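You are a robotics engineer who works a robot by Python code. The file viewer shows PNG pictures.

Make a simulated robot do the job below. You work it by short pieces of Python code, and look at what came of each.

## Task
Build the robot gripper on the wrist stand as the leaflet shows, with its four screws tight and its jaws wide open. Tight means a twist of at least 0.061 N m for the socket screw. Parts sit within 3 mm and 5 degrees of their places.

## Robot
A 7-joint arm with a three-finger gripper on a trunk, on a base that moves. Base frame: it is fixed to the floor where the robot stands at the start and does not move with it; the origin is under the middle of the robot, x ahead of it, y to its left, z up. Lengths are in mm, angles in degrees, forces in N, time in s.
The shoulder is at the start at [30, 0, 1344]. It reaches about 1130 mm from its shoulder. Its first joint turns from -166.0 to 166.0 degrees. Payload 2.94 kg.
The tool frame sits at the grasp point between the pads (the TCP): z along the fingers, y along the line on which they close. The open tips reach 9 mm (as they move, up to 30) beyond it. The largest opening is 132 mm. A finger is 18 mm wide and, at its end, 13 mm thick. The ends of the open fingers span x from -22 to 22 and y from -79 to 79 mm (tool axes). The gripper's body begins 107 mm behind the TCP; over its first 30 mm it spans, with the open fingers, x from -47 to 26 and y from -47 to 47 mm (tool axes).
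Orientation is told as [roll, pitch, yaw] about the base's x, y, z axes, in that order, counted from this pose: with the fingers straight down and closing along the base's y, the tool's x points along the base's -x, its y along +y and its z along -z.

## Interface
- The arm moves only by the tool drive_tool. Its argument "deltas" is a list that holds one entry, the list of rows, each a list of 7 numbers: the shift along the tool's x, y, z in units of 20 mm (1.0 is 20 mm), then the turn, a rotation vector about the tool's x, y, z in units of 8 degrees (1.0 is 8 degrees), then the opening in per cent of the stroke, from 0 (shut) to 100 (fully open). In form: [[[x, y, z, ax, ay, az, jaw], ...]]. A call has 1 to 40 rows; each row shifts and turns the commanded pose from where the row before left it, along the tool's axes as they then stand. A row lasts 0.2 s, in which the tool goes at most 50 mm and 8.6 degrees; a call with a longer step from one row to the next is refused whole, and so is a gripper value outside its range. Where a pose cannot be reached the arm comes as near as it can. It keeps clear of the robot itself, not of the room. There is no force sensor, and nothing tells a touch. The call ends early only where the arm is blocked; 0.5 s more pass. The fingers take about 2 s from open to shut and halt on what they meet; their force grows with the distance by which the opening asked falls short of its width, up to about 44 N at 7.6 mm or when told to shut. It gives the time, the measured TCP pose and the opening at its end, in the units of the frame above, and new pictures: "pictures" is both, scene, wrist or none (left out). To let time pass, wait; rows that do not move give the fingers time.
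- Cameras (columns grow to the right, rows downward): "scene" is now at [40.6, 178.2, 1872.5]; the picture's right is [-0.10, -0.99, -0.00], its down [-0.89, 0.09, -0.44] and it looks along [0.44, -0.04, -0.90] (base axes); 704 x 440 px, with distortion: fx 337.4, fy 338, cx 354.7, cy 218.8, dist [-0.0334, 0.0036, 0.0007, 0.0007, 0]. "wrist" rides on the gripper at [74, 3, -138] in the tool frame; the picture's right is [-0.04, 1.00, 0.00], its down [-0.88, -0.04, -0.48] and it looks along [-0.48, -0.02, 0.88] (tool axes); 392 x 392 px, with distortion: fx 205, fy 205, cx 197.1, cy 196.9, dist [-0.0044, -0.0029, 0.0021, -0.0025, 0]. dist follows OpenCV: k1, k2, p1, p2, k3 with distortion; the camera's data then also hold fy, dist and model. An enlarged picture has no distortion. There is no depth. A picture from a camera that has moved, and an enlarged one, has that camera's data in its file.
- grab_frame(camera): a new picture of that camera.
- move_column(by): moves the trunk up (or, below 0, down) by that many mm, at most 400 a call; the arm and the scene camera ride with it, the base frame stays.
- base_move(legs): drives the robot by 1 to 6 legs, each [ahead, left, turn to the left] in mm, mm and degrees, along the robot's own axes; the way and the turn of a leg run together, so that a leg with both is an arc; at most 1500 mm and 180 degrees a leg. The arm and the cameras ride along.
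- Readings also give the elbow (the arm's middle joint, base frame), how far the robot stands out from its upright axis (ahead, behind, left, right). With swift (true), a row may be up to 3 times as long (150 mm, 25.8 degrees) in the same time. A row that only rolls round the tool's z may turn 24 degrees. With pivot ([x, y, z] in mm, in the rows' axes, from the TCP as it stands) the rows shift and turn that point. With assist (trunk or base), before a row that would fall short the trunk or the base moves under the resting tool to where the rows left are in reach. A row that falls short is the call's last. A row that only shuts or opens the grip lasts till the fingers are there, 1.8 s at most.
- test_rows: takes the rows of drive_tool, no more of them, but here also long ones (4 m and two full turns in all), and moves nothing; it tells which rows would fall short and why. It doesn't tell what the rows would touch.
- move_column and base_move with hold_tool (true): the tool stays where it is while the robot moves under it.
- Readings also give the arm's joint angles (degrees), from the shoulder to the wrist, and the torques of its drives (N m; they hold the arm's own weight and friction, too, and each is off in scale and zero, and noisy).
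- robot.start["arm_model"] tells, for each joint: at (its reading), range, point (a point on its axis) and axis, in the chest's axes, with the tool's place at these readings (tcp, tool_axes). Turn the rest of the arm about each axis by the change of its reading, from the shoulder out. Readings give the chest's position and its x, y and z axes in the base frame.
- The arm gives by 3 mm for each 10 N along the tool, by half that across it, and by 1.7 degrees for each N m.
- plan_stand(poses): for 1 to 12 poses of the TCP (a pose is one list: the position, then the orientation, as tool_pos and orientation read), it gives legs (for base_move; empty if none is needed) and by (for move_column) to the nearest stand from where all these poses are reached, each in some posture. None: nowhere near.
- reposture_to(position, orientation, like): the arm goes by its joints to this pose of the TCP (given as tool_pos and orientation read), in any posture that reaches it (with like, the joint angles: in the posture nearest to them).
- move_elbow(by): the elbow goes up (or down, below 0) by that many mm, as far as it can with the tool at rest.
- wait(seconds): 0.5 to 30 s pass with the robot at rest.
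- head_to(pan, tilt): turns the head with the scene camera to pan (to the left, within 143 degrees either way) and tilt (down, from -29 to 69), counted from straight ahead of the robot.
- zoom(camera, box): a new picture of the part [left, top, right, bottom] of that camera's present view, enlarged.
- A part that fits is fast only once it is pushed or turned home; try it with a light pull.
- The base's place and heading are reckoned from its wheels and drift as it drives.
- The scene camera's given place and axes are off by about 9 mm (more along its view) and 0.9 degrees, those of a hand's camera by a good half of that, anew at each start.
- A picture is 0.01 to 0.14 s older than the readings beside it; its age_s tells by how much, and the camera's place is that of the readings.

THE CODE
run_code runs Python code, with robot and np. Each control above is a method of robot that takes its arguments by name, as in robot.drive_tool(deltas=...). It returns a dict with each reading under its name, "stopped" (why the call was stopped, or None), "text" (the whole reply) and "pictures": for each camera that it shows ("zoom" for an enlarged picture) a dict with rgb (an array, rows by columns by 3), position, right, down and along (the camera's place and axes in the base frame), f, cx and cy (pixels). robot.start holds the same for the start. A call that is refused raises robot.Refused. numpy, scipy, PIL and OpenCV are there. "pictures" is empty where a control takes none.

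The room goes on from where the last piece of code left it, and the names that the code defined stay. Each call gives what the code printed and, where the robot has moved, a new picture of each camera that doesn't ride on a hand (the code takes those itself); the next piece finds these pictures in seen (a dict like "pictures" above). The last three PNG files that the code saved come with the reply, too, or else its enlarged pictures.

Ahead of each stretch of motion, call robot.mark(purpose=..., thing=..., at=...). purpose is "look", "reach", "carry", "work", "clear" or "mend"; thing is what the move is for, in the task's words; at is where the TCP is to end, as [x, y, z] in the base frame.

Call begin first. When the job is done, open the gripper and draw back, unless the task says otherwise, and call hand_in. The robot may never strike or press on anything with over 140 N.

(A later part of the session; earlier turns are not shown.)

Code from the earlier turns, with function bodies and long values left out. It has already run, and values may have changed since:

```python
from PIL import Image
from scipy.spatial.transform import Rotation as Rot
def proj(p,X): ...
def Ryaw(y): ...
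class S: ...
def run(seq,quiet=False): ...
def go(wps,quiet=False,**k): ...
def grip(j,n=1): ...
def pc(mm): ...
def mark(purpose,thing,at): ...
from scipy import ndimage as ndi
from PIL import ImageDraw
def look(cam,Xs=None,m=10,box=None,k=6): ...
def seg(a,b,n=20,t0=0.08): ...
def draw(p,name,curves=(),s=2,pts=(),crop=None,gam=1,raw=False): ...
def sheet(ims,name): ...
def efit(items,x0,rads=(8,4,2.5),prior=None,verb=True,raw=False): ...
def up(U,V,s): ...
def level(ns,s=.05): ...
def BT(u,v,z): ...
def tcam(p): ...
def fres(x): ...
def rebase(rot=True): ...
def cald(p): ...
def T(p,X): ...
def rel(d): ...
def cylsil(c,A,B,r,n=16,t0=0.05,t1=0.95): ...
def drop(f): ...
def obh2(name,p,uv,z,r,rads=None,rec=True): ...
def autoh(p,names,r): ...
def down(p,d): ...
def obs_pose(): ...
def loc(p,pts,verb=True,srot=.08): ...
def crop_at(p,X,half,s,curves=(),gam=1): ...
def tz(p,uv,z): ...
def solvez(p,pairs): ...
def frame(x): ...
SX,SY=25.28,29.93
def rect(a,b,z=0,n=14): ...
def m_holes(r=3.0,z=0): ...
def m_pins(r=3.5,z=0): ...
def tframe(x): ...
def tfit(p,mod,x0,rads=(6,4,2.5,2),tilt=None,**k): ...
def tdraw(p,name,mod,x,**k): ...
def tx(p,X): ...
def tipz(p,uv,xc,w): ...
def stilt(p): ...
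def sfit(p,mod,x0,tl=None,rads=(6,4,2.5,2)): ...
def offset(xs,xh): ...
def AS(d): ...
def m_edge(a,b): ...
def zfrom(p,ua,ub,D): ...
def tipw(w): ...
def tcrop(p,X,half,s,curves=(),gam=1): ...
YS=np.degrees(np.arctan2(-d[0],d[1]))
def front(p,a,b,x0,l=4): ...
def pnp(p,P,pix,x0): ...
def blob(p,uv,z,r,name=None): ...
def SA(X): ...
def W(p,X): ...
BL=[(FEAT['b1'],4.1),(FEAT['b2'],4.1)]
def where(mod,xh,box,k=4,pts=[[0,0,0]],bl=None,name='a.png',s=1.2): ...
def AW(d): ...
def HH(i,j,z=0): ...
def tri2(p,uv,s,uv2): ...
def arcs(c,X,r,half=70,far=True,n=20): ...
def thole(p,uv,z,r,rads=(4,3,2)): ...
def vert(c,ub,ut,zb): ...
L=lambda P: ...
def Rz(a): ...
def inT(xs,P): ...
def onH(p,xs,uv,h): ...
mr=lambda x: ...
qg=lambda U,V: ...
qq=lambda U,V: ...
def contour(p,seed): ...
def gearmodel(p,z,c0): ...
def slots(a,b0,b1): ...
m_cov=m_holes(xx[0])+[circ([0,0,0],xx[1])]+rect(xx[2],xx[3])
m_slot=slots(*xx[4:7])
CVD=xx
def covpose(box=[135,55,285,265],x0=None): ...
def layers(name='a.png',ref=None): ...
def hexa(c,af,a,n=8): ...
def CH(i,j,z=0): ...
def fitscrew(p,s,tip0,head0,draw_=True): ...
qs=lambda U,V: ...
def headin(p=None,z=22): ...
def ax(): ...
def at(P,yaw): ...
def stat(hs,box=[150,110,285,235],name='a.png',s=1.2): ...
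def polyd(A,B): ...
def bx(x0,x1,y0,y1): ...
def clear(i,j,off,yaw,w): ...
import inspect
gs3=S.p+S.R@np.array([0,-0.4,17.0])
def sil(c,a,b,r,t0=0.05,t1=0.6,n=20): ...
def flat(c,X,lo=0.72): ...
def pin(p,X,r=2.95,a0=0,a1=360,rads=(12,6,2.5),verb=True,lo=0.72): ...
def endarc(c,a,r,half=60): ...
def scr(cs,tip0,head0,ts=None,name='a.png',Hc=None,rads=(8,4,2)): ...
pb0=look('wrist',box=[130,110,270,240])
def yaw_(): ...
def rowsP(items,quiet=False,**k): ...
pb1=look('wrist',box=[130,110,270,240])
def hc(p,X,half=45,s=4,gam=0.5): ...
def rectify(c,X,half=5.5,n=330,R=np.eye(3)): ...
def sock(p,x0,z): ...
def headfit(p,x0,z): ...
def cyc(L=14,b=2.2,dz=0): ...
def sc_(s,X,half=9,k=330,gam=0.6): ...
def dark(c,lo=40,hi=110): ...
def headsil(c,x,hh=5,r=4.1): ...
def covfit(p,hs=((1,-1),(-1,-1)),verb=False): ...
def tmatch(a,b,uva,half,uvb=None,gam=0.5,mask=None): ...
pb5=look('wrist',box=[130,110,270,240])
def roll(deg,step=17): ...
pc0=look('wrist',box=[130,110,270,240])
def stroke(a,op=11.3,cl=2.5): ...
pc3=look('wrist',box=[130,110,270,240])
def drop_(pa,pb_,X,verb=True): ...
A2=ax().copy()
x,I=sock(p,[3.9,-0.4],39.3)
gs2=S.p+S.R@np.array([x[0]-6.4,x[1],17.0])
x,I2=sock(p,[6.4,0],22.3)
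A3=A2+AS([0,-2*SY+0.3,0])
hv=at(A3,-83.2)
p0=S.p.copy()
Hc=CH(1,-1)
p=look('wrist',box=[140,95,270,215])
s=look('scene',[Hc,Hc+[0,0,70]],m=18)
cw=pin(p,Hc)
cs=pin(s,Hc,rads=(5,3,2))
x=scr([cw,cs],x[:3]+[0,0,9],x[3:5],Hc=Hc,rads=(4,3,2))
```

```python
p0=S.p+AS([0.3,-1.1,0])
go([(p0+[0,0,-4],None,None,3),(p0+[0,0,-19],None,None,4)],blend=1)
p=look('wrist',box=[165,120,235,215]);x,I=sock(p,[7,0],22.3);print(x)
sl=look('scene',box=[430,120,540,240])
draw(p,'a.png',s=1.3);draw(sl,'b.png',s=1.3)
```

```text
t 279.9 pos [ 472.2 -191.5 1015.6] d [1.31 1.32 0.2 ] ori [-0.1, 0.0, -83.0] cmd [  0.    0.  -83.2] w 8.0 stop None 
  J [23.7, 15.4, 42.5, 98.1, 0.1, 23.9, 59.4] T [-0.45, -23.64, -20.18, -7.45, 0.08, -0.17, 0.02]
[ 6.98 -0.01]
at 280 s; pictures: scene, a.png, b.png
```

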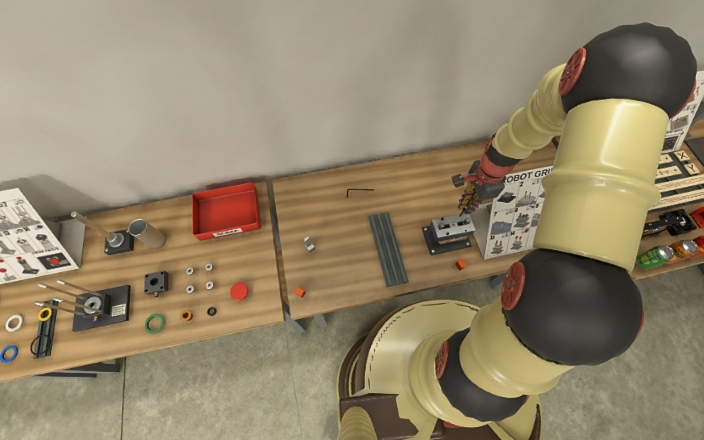

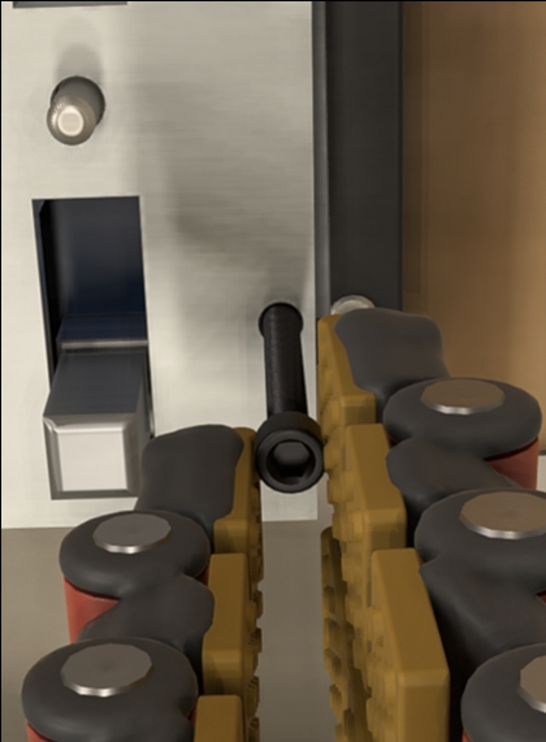

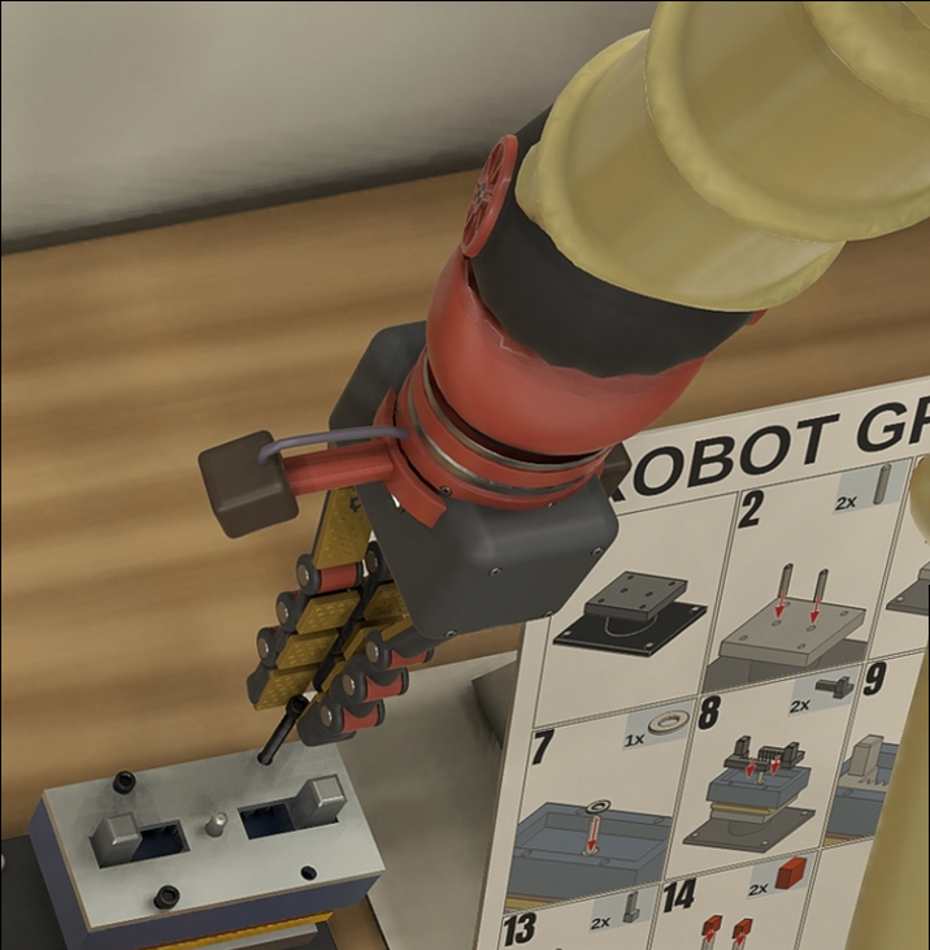

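```python
A3=ax().copy();print(SA(A3))
rowsP(roll(-83.2,15.5),quiet=True)
seq=[];N=6
for k in range(1,N+1):
    t=k/N;yw=42*t;zz=A3[2]-(A3[2]-984)*t
    seq.append((at(np.r_[A3[:2],zz],yw),Ryaw(yw),S.j))
for zz in [981.5,979.8,978.4,977.4]: seq.append((at(np.r_[A3[:2],zz],42),Ryaw(42),S.j))
run(seq)
pd0=look('wrist',box=[110,90,290,240]);x,I=sock(pd0,[7,0],22.3);print(x)
draw(pd0,'a.png',s=1.0)
sl=look('scene',box=[430,120,540,240]);draw(sl,'b.png',s=1.3)
```

```text
[ 25.65 -31.46 116.47]
t 283.9 pos [ 476.5 -180.6  976.7] d [ 1.23  0.59 -0.7 ] ori [-0.2, 0.1, 42.1] cmd [ 0.  0. 42.] w 8.0 stop None 
  J [22.1, 19.2, 44.4, 96.1, -0.2, 19.8, -64.1] T [0.23, -24.72, -21.35, -7.88, -0.27, -0.44, 0.1]
[ 6.65 -0.01]
at 284 s; pictures: scene, a.png, b.png
```

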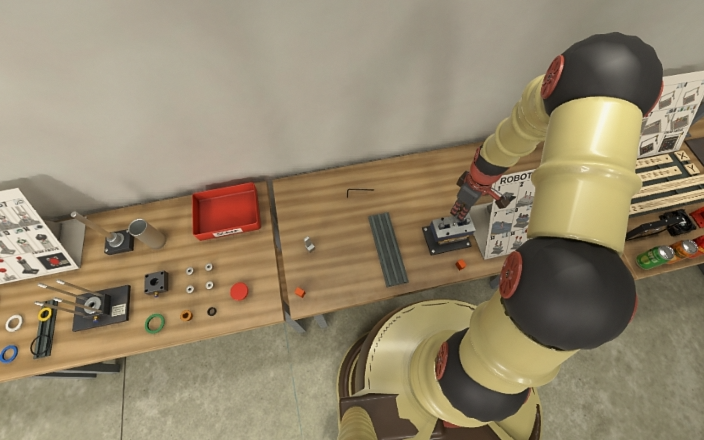

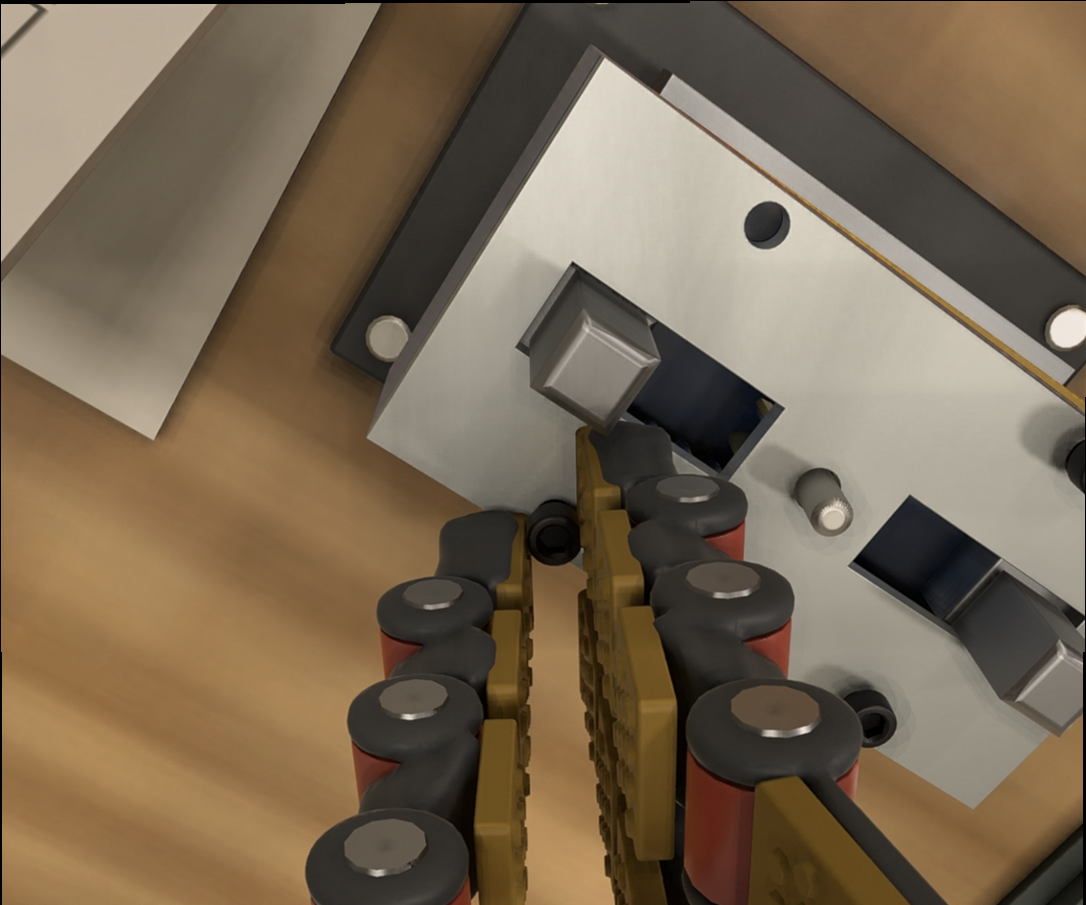

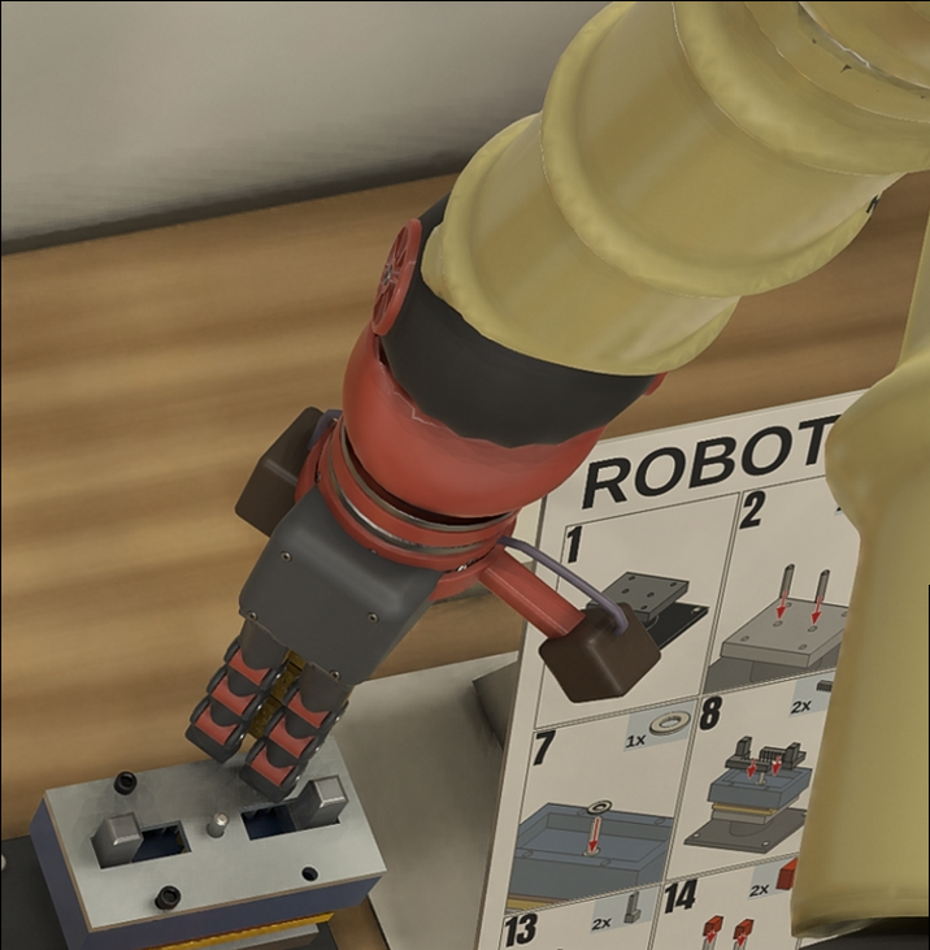

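```python
print(BL, loc.__doc__)
def pose2(p,verb=True):
    """hand pose from the cover's slots, holes and edges"""
    pass
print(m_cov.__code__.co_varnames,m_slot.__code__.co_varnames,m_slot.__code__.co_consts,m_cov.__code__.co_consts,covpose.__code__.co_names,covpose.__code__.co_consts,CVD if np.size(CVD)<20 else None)
```

```text
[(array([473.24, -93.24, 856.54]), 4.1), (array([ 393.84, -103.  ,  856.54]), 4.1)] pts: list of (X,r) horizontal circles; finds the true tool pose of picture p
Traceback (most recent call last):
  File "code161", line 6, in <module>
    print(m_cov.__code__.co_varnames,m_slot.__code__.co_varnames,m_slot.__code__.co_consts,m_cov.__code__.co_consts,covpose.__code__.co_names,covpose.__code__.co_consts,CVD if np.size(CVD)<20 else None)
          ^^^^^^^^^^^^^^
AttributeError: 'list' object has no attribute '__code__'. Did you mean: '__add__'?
at 284 s; pictures: none, as the robot has not moved
```

```python
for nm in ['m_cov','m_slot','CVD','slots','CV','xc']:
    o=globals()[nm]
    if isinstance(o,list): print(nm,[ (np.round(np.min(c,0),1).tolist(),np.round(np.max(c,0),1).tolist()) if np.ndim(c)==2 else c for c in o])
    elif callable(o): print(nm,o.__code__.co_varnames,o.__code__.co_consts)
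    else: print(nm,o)
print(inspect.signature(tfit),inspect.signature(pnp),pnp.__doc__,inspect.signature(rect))
```

```text
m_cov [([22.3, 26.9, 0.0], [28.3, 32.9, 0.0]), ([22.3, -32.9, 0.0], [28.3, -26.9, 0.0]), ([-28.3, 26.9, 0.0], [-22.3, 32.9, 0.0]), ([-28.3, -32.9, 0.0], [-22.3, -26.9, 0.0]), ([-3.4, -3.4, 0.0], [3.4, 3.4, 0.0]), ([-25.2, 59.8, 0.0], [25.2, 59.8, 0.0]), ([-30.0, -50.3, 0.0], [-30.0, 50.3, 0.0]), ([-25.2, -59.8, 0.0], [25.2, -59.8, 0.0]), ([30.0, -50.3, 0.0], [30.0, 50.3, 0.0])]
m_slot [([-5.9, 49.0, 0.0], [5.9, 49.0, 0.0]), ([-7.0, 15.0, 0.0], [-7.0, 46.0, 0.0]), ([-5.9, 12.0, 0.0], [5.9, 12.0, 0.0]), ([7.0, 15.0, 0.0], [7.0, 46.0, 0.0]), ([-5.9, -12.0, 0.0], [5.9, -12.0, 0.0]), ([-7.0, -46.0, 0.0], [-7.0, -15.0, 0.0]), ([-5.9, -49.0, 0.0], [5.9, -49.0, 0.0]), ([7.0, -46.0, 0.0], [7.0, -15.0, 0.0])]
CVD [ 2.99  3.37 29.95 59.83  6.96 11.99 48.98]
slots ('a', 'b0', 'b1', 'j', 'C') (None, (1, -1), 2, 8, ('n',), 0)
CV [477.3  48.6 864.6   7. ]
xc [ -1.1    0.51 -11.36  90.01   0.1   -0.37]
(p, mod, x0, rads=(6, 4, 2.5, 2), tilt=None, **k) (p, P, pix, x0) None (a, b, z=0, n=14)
at 284 s; pictures: none, as the robot has not moved
```

```python
mark('work','screw',at(ax(),-4))
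rowsP([('s',[0,0,0.7])]+roll(46,15.5))
pd1=look('wrist',box=[110,90,290,240]);x,I1=sock(pd1,[6.7,0],22.3);print(x)
x,I0=sock(pd0,[6.7,0],22.3)
draw(pd1,'a.png',s=1.0)
sl=look('scene',box=[430,120,540,240]);sheet([draw(sl,None,s=1.0),I0,I1],'b.png')
```

```text
t 285.1 pos [ 478.8 -184.9  976.3] d [ 1.75  1.46 -0.4 ] ori [0.0, 0.0, -3.9] cmd [ 0.  0. -4.] w 8.0 stop None 
  J [22.6, 19.5, 44.4, 95.4, 0.3, 20.3, -19.1] T [-0.93, -25.17, -20.03, -6.58, 0.0, -0.13, 0.07]
[ 6.64 -0.  ]
at 285 s; pictures: scene, a.png, b.png
```

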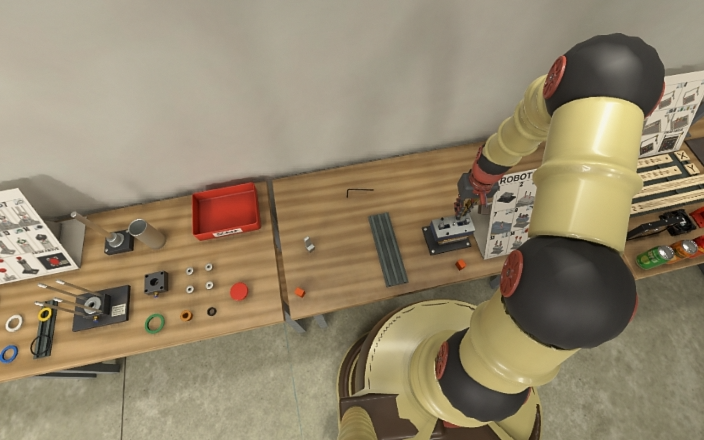

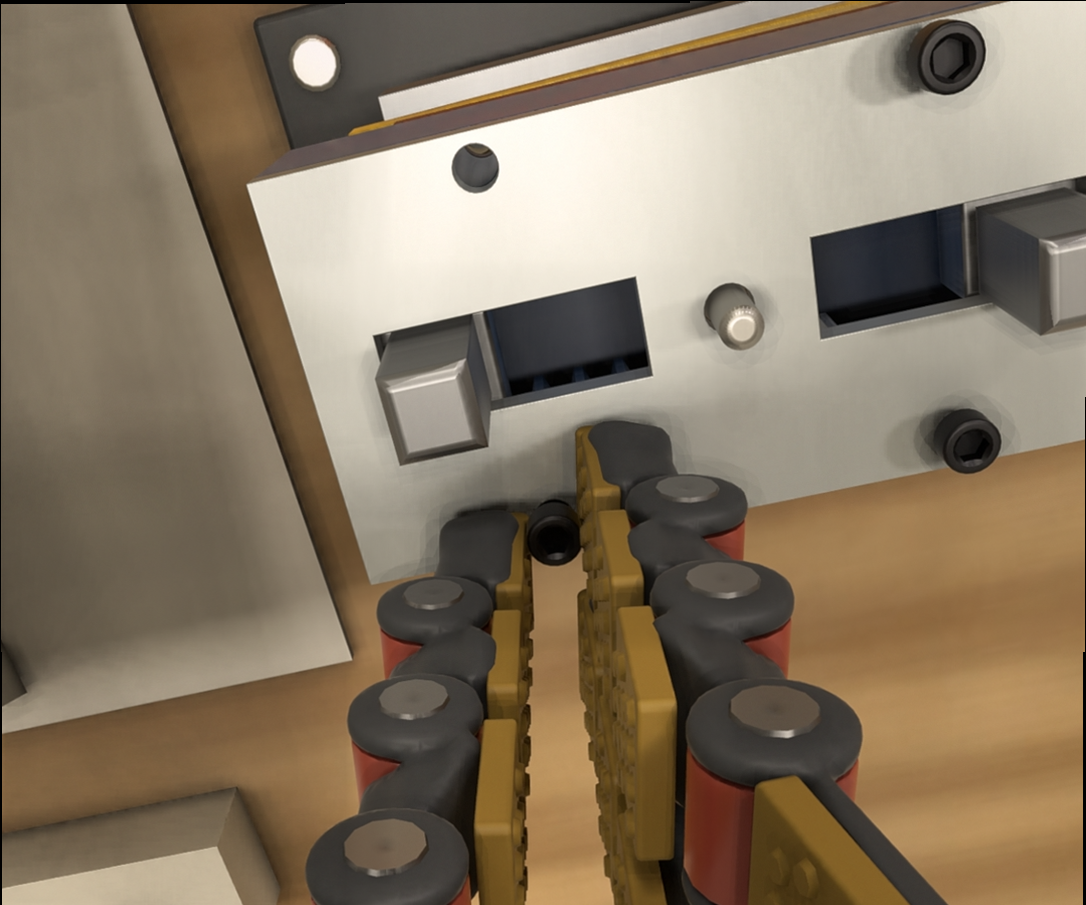

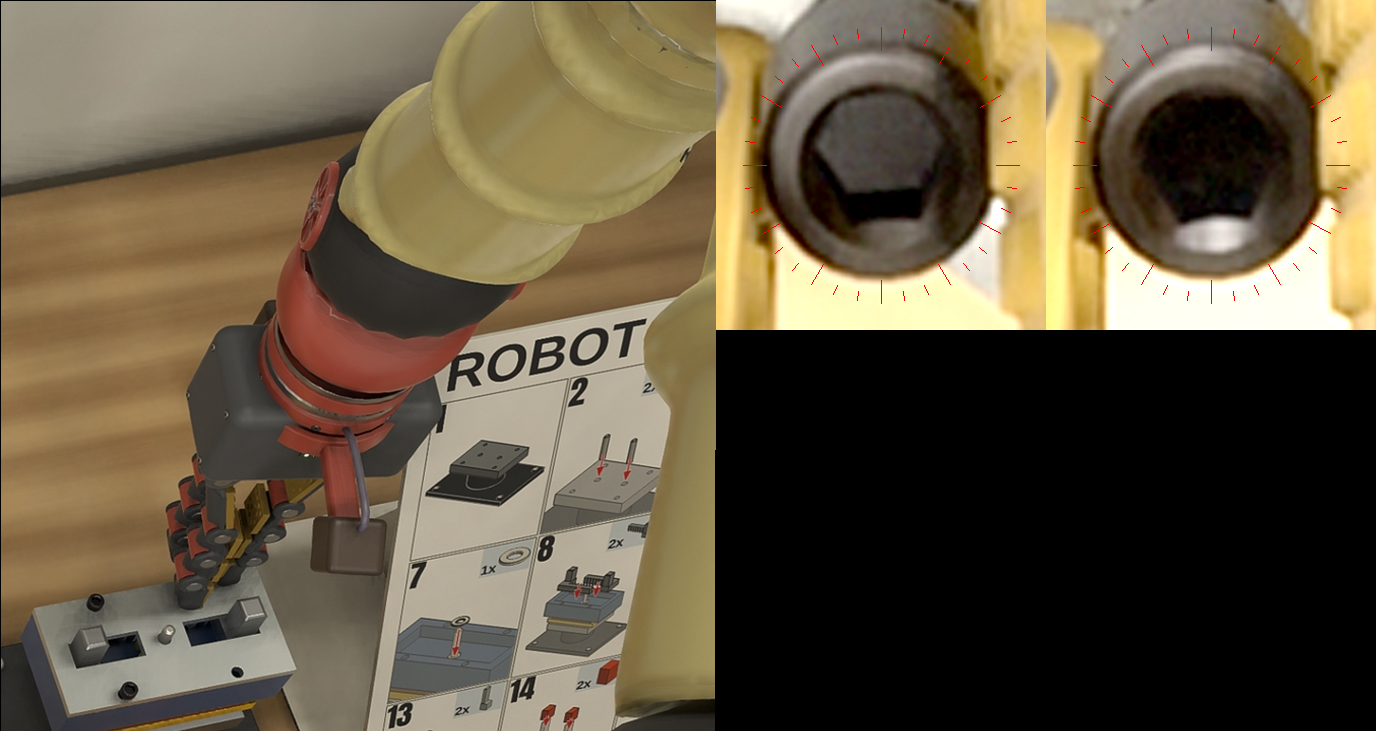

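```python
def covmodel():
    Cs=[]
    a,b=29.95,59.83
    for A_,B_ in [((-a,b),(a,b)),((a,b),(a,-b)),((a,-b),(-a,-b)),((-a,-b),(-a,b))]: Cs.append((seg([*A_,0],[*B_,0],40,.04),-1))
    for sg in (1,-1):
        q=[(-6.96,12*sg),(6.96,12*sg),(6.96,49*sg),(-6.96,49*sg)]
        for k in range(4): Cs.append((seg([*q[k],0],[*q[(k+1)%4],0],14,.1),(0,30.5*sg)))
    out=[]
    for C,ins in Cs:
        t=C[-1]-C[0];t/=np.linalg.norm(t);n=np.array([t[1],-t[0],0]);m=C.mean(0)
        if ins==-1: n=n if n@(-m)>0 else -n
        else: n=n if n@(m-np.array([*ins,0]))>0 else -n
        out.append((C,n))   # n points onto the cover's metal
    return out
CM=covmodel()
def covtool(p,name=None,verb=True):
    """pose of the cover's top in the tool frame of wrist picture p: returns (t,R)"""
    c=dict(tcam(p));c.pop('_g',None);P0,R0_=p['cmd'];g=p['rgb'].astype(float);gr=g.mean(2);sat=g.max(2)-g.min(2)
    t0=R0_.T@(AW([0.5,0.6,47])-P0-np.array([0.3,0.5,-1.3]));Rc0=R0_.T@Rz(YS-0.57)
    def fr(x): return t0+x[:3],Rot.from_rotvec(x[3:],degrees=True).as_matrix()@Rc0
    x=np.zeros(6);H,W_=gr.shape
    def samp(im,uv): return ndi.map_coordinates(im,[uv[:,1],uv[:,0]],order=1,mode='constant',cval=0)
    for rad,ins in [(14,2.4),(6,1.2),(2.5,.7)]:
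        t,R=fr(x);Cs=[]
        for C,n in CM:
            uv=proj(c,(C+n*ins)@R.T+t);uo=proj(c,(C-n*ins*.6)@R.T+t);gi=samp(gr,uv);go_=samp(gr,uo)
            ok=(gi>130)&(samp(sat,uv)<28)&((go_<gi-30)|(samp(sat,uo)>45))&(go_>0)
            if ok.sum()>=4: Cs.append(C[ok])
        x=efit([(c,lambda x:[C@fr(x)[1].T+fr(x)[0] for C in Cs])],x,(rad,),prior=lambda x:x[3:5]*1.5,verb=False,raw=True)
    t,R=fr(x)
    if name: draw(c,name,[np.vstack(Cs)@R.T+t],s=1,raw=True)
    if verb:
        tp=-R.T@t;print('cover z at TCP+x6 %.2f'%(t[2]+((np.array([6.4,0])-t[:2])@(-R[:2,2]/R[2,2]))),'TCP in cover',tp.round(2),'rot',x[3:].round(2),'n',sum(map(len,Cs)))
    return t,R
for q in (pb0,pb1,pb5,pc0,pc3,pd0,pd1):
    t,R=covtool(q,'a.png');print('   cmd z',q['cmd'][0][2].round(2),'axis(6.4,0) in cover',(R.T@(np.array([6.4,0,24])-t)).round(2))
```

```text
cover z at TCP+x6 30.41 TCP in cover [31.35 30.98 30.4 ] rot [-0.39 -0.04  0.18] n 136
   cmd z 977.4 axis(6.4,0) in cover [24.98 30.17  6.41]
cover z at TCP+x6 32.19 TCP in cover [25.28 23.99 32.22] rot [-0.2   0.28 -0.15] n 86
   cmd z 977.4 axis(6.4,0) in cover [25.36 30.27  8.19]
cover z at TCP+x6 31.88 TCP in cover [24.87 24.79 31.91] rot [-0.02  0.32  0.08] n 113
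   cmd z 978.4 axis(6.4,0) in cover [25.01 31.05  7.88]
cover z at TCP+x6 31.48 TCP in cover [30.35 30.08 31.47] rot [-0.15 -0.04  0.16] n 147
   cmd z 978.4 axis(6.4,0) in cover [23.93 30.15  7.48]
cover z at TCP+x6 33.26 TCP in cover [25.   24.32 33.3 ] rot [0.07 0.38 0.01] n 85
   cmd z 978.4 axis(6.4,0) in cover [25.18 30.56  9.26]
cover z at TCP+x6 30.22 TCP in cover [ 31.2  -25.84  30.16] rot [-0.15 -0.53  0.24] n 156
   cmd z 977.4 axis(6.4,0) in cover [ 25.87 -29.77   6.22]
cover z at TCP+x6 30.12 TCP in cover [ 32.18 -31.34  30.09] rot [ 0.02 -0.26  0.26] n 160
   cmd z 976.7 axis(6.4,0) in cover [ 25.78 -30.18   6.12]
at 285 s; pictures: a.png
```

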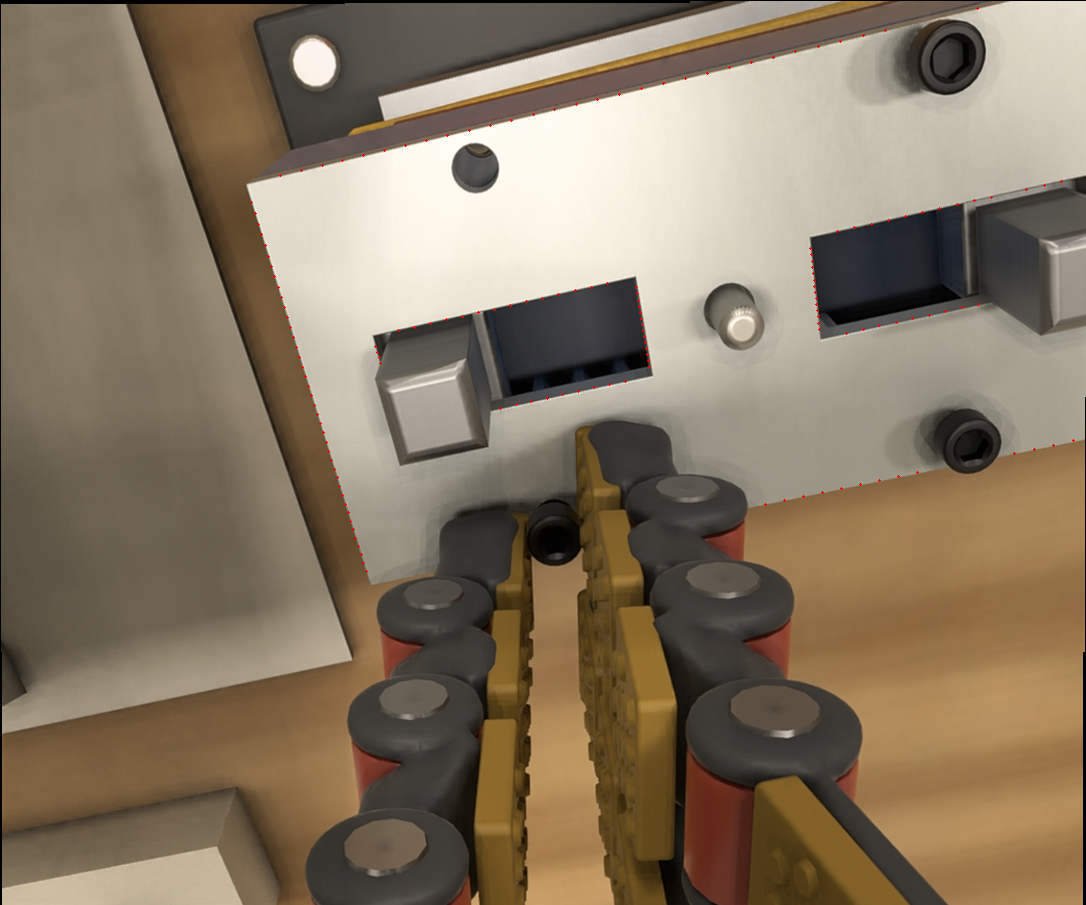

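```python
A3=(S.p+S.R@np.array([6.65,0,0])).copy();print(SA(A3))
mark('clear','screw',S.p+[0,0,60])
rowsP([('s',[0,0,-1.0],11.3),('s',[0,0,0]),('s',[0,0,0])],quiet=True)
gs1=gs3+BT(-0.3,69,0);hv=gs1+[0,0,17];p0=S.p.copy()
mark('reach','screw',gs1)
go([(p0+[0,0,24],None,None,16),(p0+[0,0,62]+BT(10,12,0),None,pc(17)),(BT(563,-225,1045),-70,None),(BT(563,-371,1045),-83.6,None),(hv,None,None,30)],v=45)
p=look('wrist',box=[168,125,233,190])
x,I=sock(p,[5.5,0],39.3);print(x)
sheet([draw(p,None,s=1.2),I],'a.png')
```

```text
[ 25.99 -31.52  77.77]
t 290.2 pos [ 601.  -306.9  947.4] d [ 0.82 -0.63  0.  ] ori [0.3, 0.0, -83.4] cmd [  0.    0.  -83.6] w 16.6 stop None 
  J [28.4, 40.5, 34.1, 71.0, 0.3, 33.8, 54.8] T [-1.08, -33.4, -22.81, -9.14, -0.07, -0.17, 0.07]
[5.6  0.66]
at 290 s; pictures: scene, a.png
```

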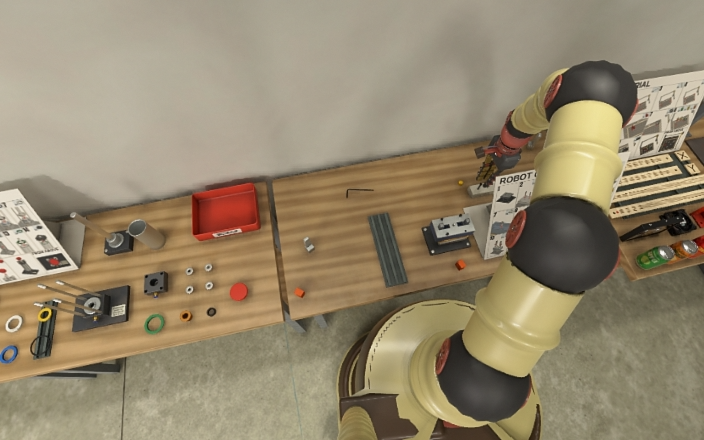

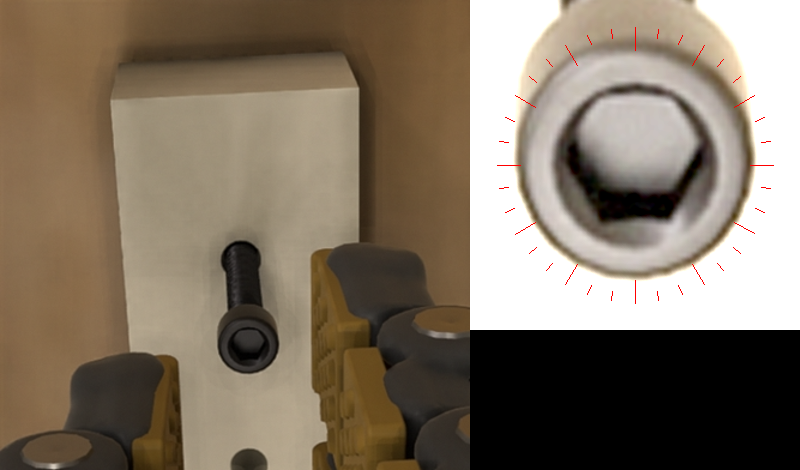

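```python
gs1=S.p+S.R@np.array([x[0]+6.4,x[1]-0.1,17.0])
go([(gs1+[0,0,5],None,None,8),(gs1,None,None,4)],quiet=True,blend=3)
grip(pc(2.5))
p=look('wrist',box=[168,160,233,225])
x,I2=sock(p,[-6.4,0],22.3);print(x)
sheet([draw(p,None,s=1.2),I2],'a.png')
```

```text
t 292.9 pos [ 599.5 -294.1  930.6] d [0.1  0.18 0.2 ] ori [0.3, 0.0, -83.4] cmd [  0.    0.  -83.6] w 7.9 stop None 
  J [27.4, 41.5, 34.8, 70.9, 0.3, 32.3, 55.8] T [-0.82, -32.91, -22.82, -9.14, 0.0, -0.09, 0.05]
[-6.87  0.02]
at 293 s; pictures: scene, a.png
```

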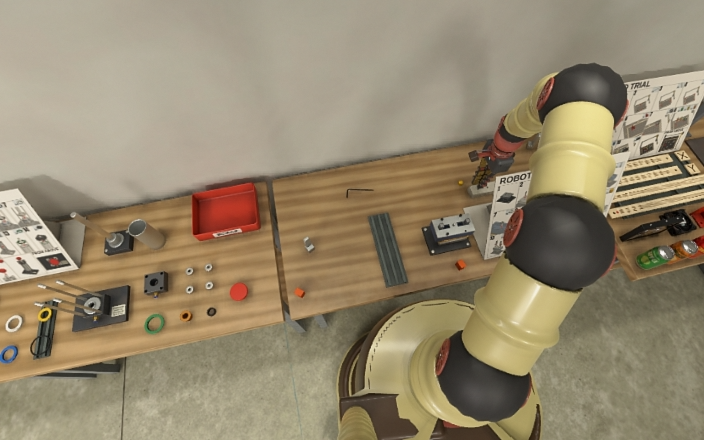

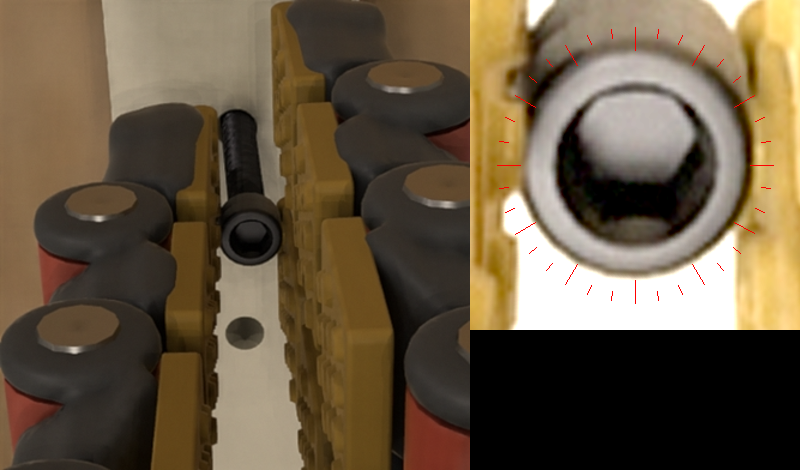

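```python
OFF=np.array([-6.8,0,0])
A4=A3+AS([-2*SX-0.3,0.6,0]);A4[2]=1034.4
hv=at(A4,-83.2);p0=S.p.copy()
mark('carry','screw',hv-[0,0,57])
go([(p0+[0,0,32],None,None,14),(p0+[0,0,130],None,None,40),(BT(563,-228,1060),None,None),(hv+[0,0,24],-83.2,None),(hv,None,None,14)],v=45,blend=30)
Hc=CH(-1,-1)
p=look('wrist',box=[120,80,290,240]); s=look('scene',[Hc,Hc+[0,0,70]],m=18)
t,R=covtool(p,'b.png')
cs=pin(s,Hc,rads=(5,3,2))
def covcam(p,t,R):
    c=dict(tcam(p));c.pop('_g',None);Rw=Rz(YS-0.57)@R.T;o=AW([0.5,0.6,47])-Rw@t
    c['position']=o+Rw@c['position']
    for k in ('right','down','along'): c[k]=Rw@c[k]
    return c
def CH(i,j,z=0): return AW([0.5,0.6,47+z])+Rz(YS-0.57)@np.array([i*SX,j*SY,0])
Hc=CH(-1,-1);cs=pin(s,Hc,rads=(5,3,2));cw=covcam(p,t,R)
x=scr([cw,cs],Hc+[0,0,9.5],Hc,Hc=Hc,rads=(8,4,2))
print('tip-hole',SA(x[:3])-SA(Hc),'tip',SA(x[:3]),'head',SA([x[3],x[4],x[2]+57]))
```

```text
t 296.4 pos [ 418.9 -183.6 1035.5] d [-0.15  1.11  1.1 ] ori [0.3, 0.0, -83.4] cmd [  0.    0.  -83.2] w 7.9 stop None 
  J [25.4, 7.7, 44.7, 105.8, 0.4, 21.4, 57.6] T [-0.69, -20.34, -19.19, -6.8, 0.05, -0.22, 0.04]
cover z at TCP+x6 87.94 TCP in cover [-25.54 -22.08  87.96] rot [ 0.19  0.15 -0.16] n 151
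scene shift [ 0.44 -0.09  0.  ] r 3.15
scene shift [0.45 0.12 0.  ] r 3.15
fit [ 418.12 -188.84  955.74  419.16 -188.53] n 93 med px 0.11
tip-hole [-1.2   0.96  9.81] tip [-26.27 -28.11  56.81] head [-25.2  -27.93 113.81]
at 296 s; pictures: scene, b.png, a.png
```

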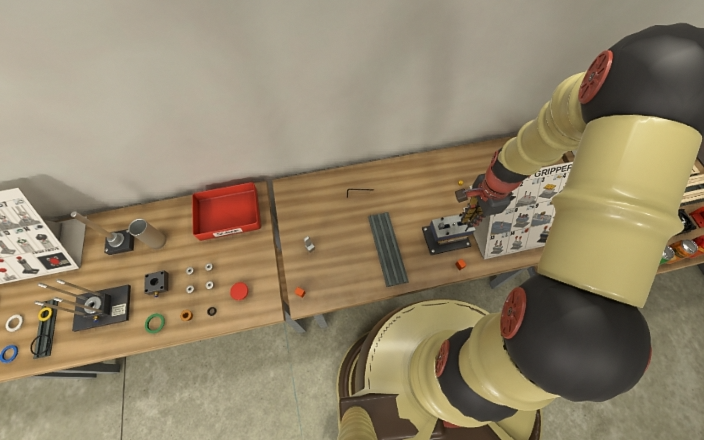

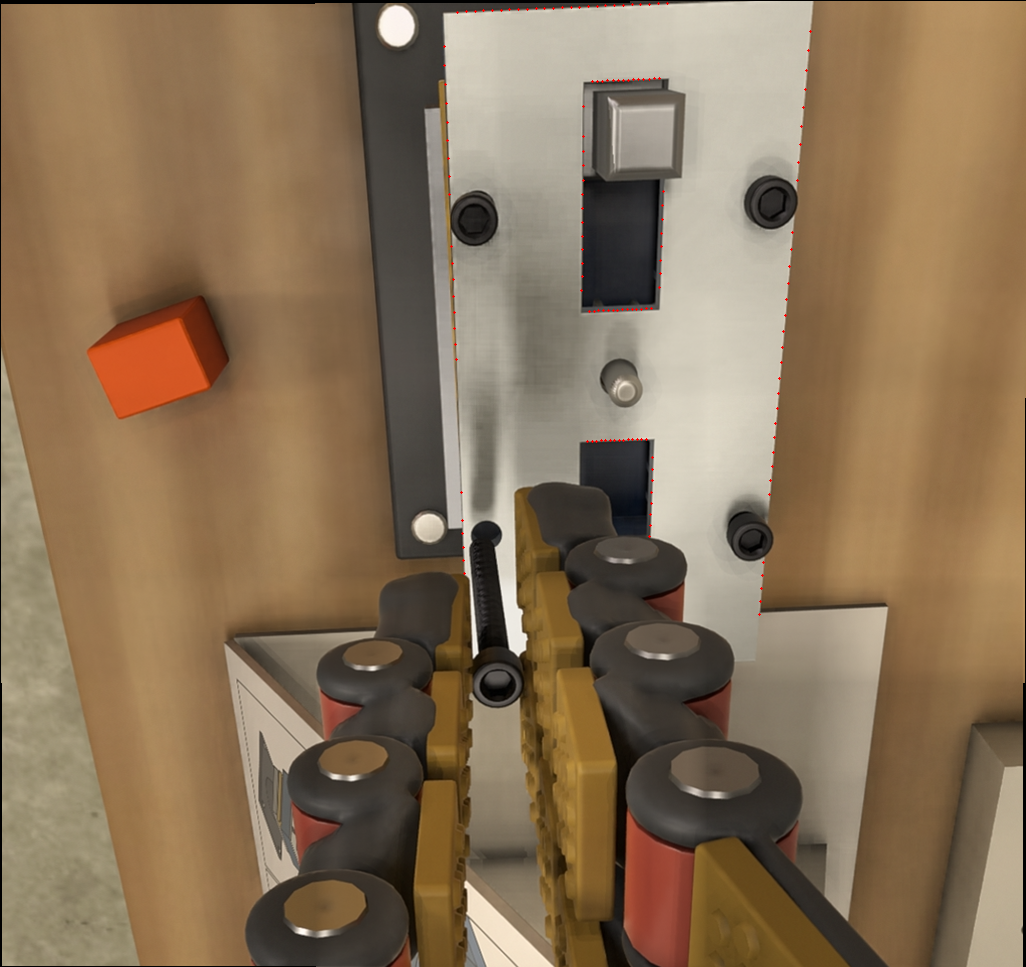

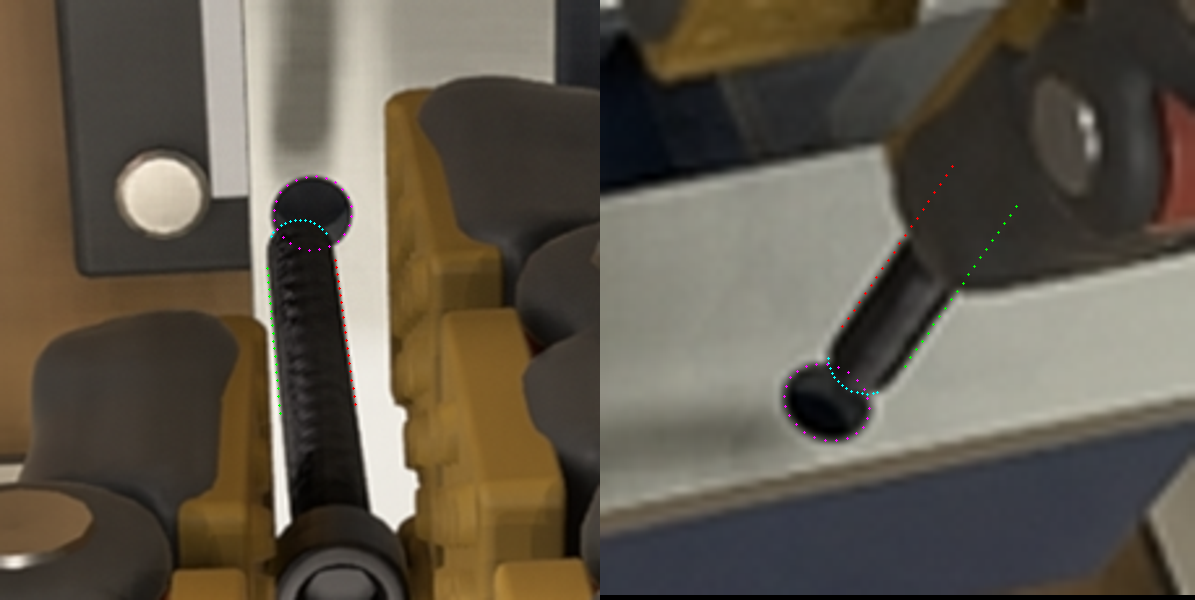

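```python
p0=S.p+AS([1.1,-1.3,0])
go([(p0+[0,0,-4],None,None,3),(p0+[0,0,-19]+AS([-.15,0,0]),None,None,4)],blend=1)
p=look('wrist',box=[120,80,290,240]);x,I=sock(p,[-6.8,0],22.3);print(x)
t,R=covtool(p);print('head in cover',R.T@(np.array([x[0],x[1],22.3])-t))
draw(p,'a.png',s=1.3,crop=[350,400,700,800])
```

```text
t 298.5 pos [ 419.7 -182.9 1014.5] d [-0.45  2.99 -0.9 ] ori [0.3, 0.0, -83.4] cmd [  0.    0.  -83.2] w 7.9 stop None 
  J [25.5, 9.9, 45.7, 104.4, 0.4, 19.6, 57.5] T [-0.81, -20.76, -18.92, -6.53, 0.07, -0.19, 0.0]
[-6.85  0.  ]
cover z at TCP+x6 68.55 TCP in cover [-24.73 -23.53  68.56] rot [ 0.46  0.13 -0.22] n 112
head in cover [-24.52 -30.44  46.28]
at 299 s; pictures: scene, a.png
```

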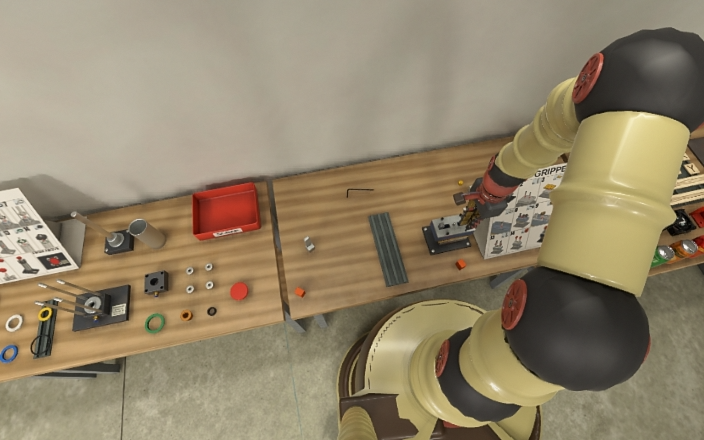

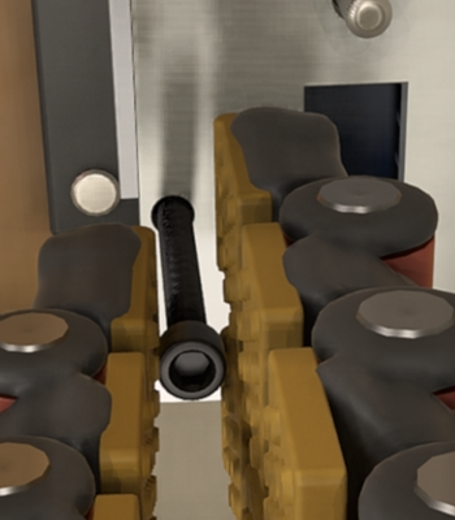

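```python
Ras=np.stack([AS([1,0,0]),AS([0,1,0]),[0,0,1]],1)
def postfit(q,sg,x0=(0,41.7),zs=63.0):
    t,R=covtool(q,verb=False);c=covcam(q,t,R)
    X=AW([x0[0],sg*x0[1],zs]);im=rectify(c,X,half=10,n=400,R=Ras);I=Image.fromarray(im);d=ImageDraw.Draw(I);d.rectangle([200-120,200-120,200+120,200+120],outline='red');return I
sheet([postfit(pd1,-1),postfit(pd0,-1),postfit(p,1),postfit(pc0,1)],'a.png')
```

```text
at 299 s; pictures: a.png
```

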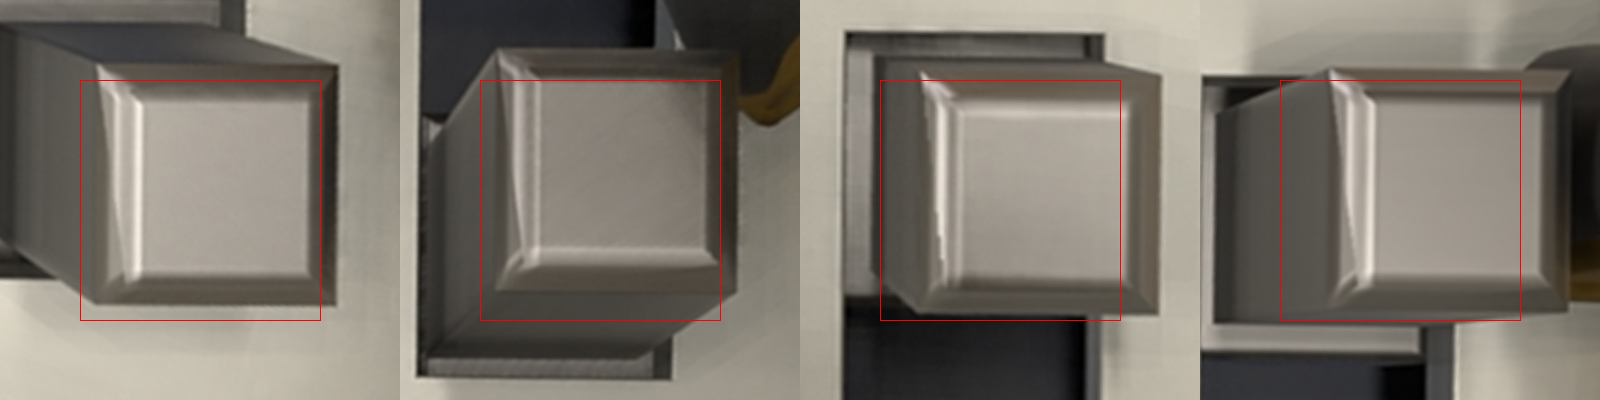

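```python
def roll(deg,step=16):
    n=int(np.ceil(abs(deg)/step));return [('r',deg/n)]*n
A4=ax().copy();z0_=A4[2]
rowsP(roll(-105.2),quiet=True)
A4b=A4+AS([-0.9,-0.25,0]);seq=[];N=6
for k in range(1,N+1):
    t=k/N;yw=22+42*t;zz=z0_-(z0_-984)*t;a=A4+(A4b-A4)*t
    seq.append((at(np.r_[a[:2],zz],yw),Ryaw(yw),S.j))
for zz in [981.5,979.8,978.4,977.0]: seq.append((at(np.r_[A4b[:2],zz],64),Ryaw(64),S.j))
run(seq)
pe0=look('wrist',box=[110,100,290,250]);x,I=sock(pe0,[-6.8,0],22.0);print(x)
t,R=covtool(pe0);print('head in cover',R.T@(np.array([x[0],x[1],22.0])-t))
draw(pe0,'a.png',s=1.0)
```

```text
t 302.9 pos [ 416.7 -198.9  978.8] d [-0.41  0.21  1.8 ] ori [0.0, -0.1, 63.6] cmd [ 0.  0. 64.] w 7.9 stop None 
  J [27.2, 14.9, 46.9, 101.8, 0.1, 16.2, -91.1] T [-0.58, -21.71, -19.24, -6.55, -0.14, -0.51, 0.1]
[-7.68 -0.03]
cover z at TCP+x6 89.91 TCP in cover [ -399.63 -3692.51    89.91] rot [-0.   -0.   -5.56] n 0
head in cover [ -394.89 -3686.47    67.91]
at 303 s; pictures: scene, a.png
```

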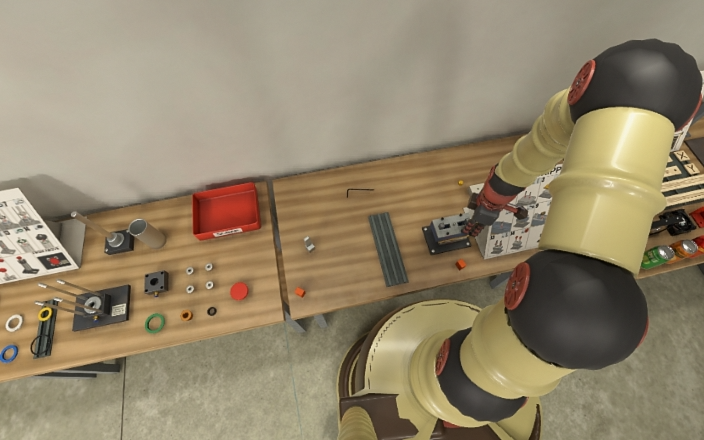

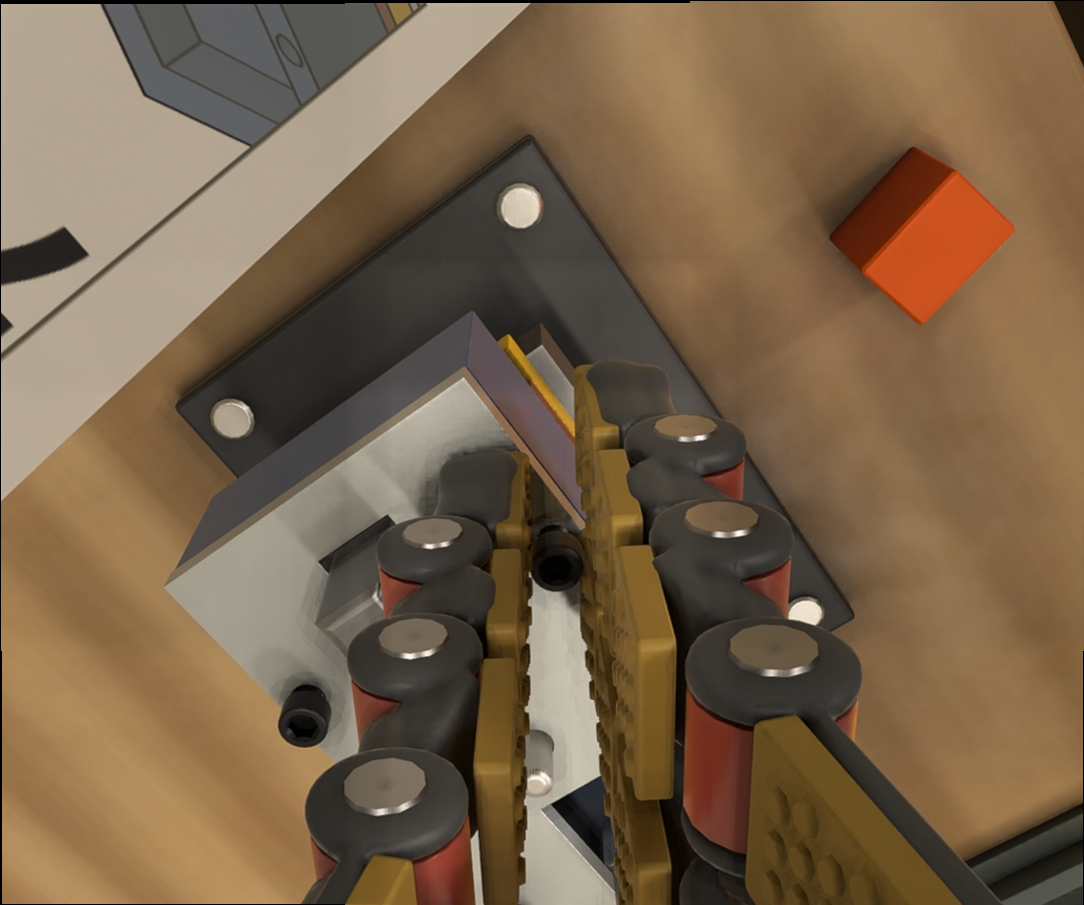

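```python
mark('work','screw',at(ax(),-30))
rowsP(roll(94))
pe1=look('wrist',box=[110,100,290,250]);x,I1=sock(pe1,[-7.5,0],21.0);print(x)
x0_,I0=sock(pe0,[-7.5,0],21.0)
try:
    t,R=covtool(pe1,'a.png');print('head in cover',R.T@(np.array([x[0],x[1],21.0])-t))
except Exception as e: print(e);draw(pe1,'a.png',s=1)
sheet([I0,I1],'b.png')
```

```text
t 304.7 pos [ 413.9 -187.   976. ] d [-0.31  2.6  -1.  ] ori [-0.1, 0.0, -30.1] cmd [  0.   0. -30.] w 7.9 stop None 
  J [26.1, 14.4, 47.3, 102.7, -0.2, 15.4, 4.2] T [-0.71, -22.63, -21.2, -7.94, 0.36, -0.9, -0.1]
[-7.21 -0.06]
need at least one array to concatenate
at 305 s; pictures: scene, a.png, b.png
```

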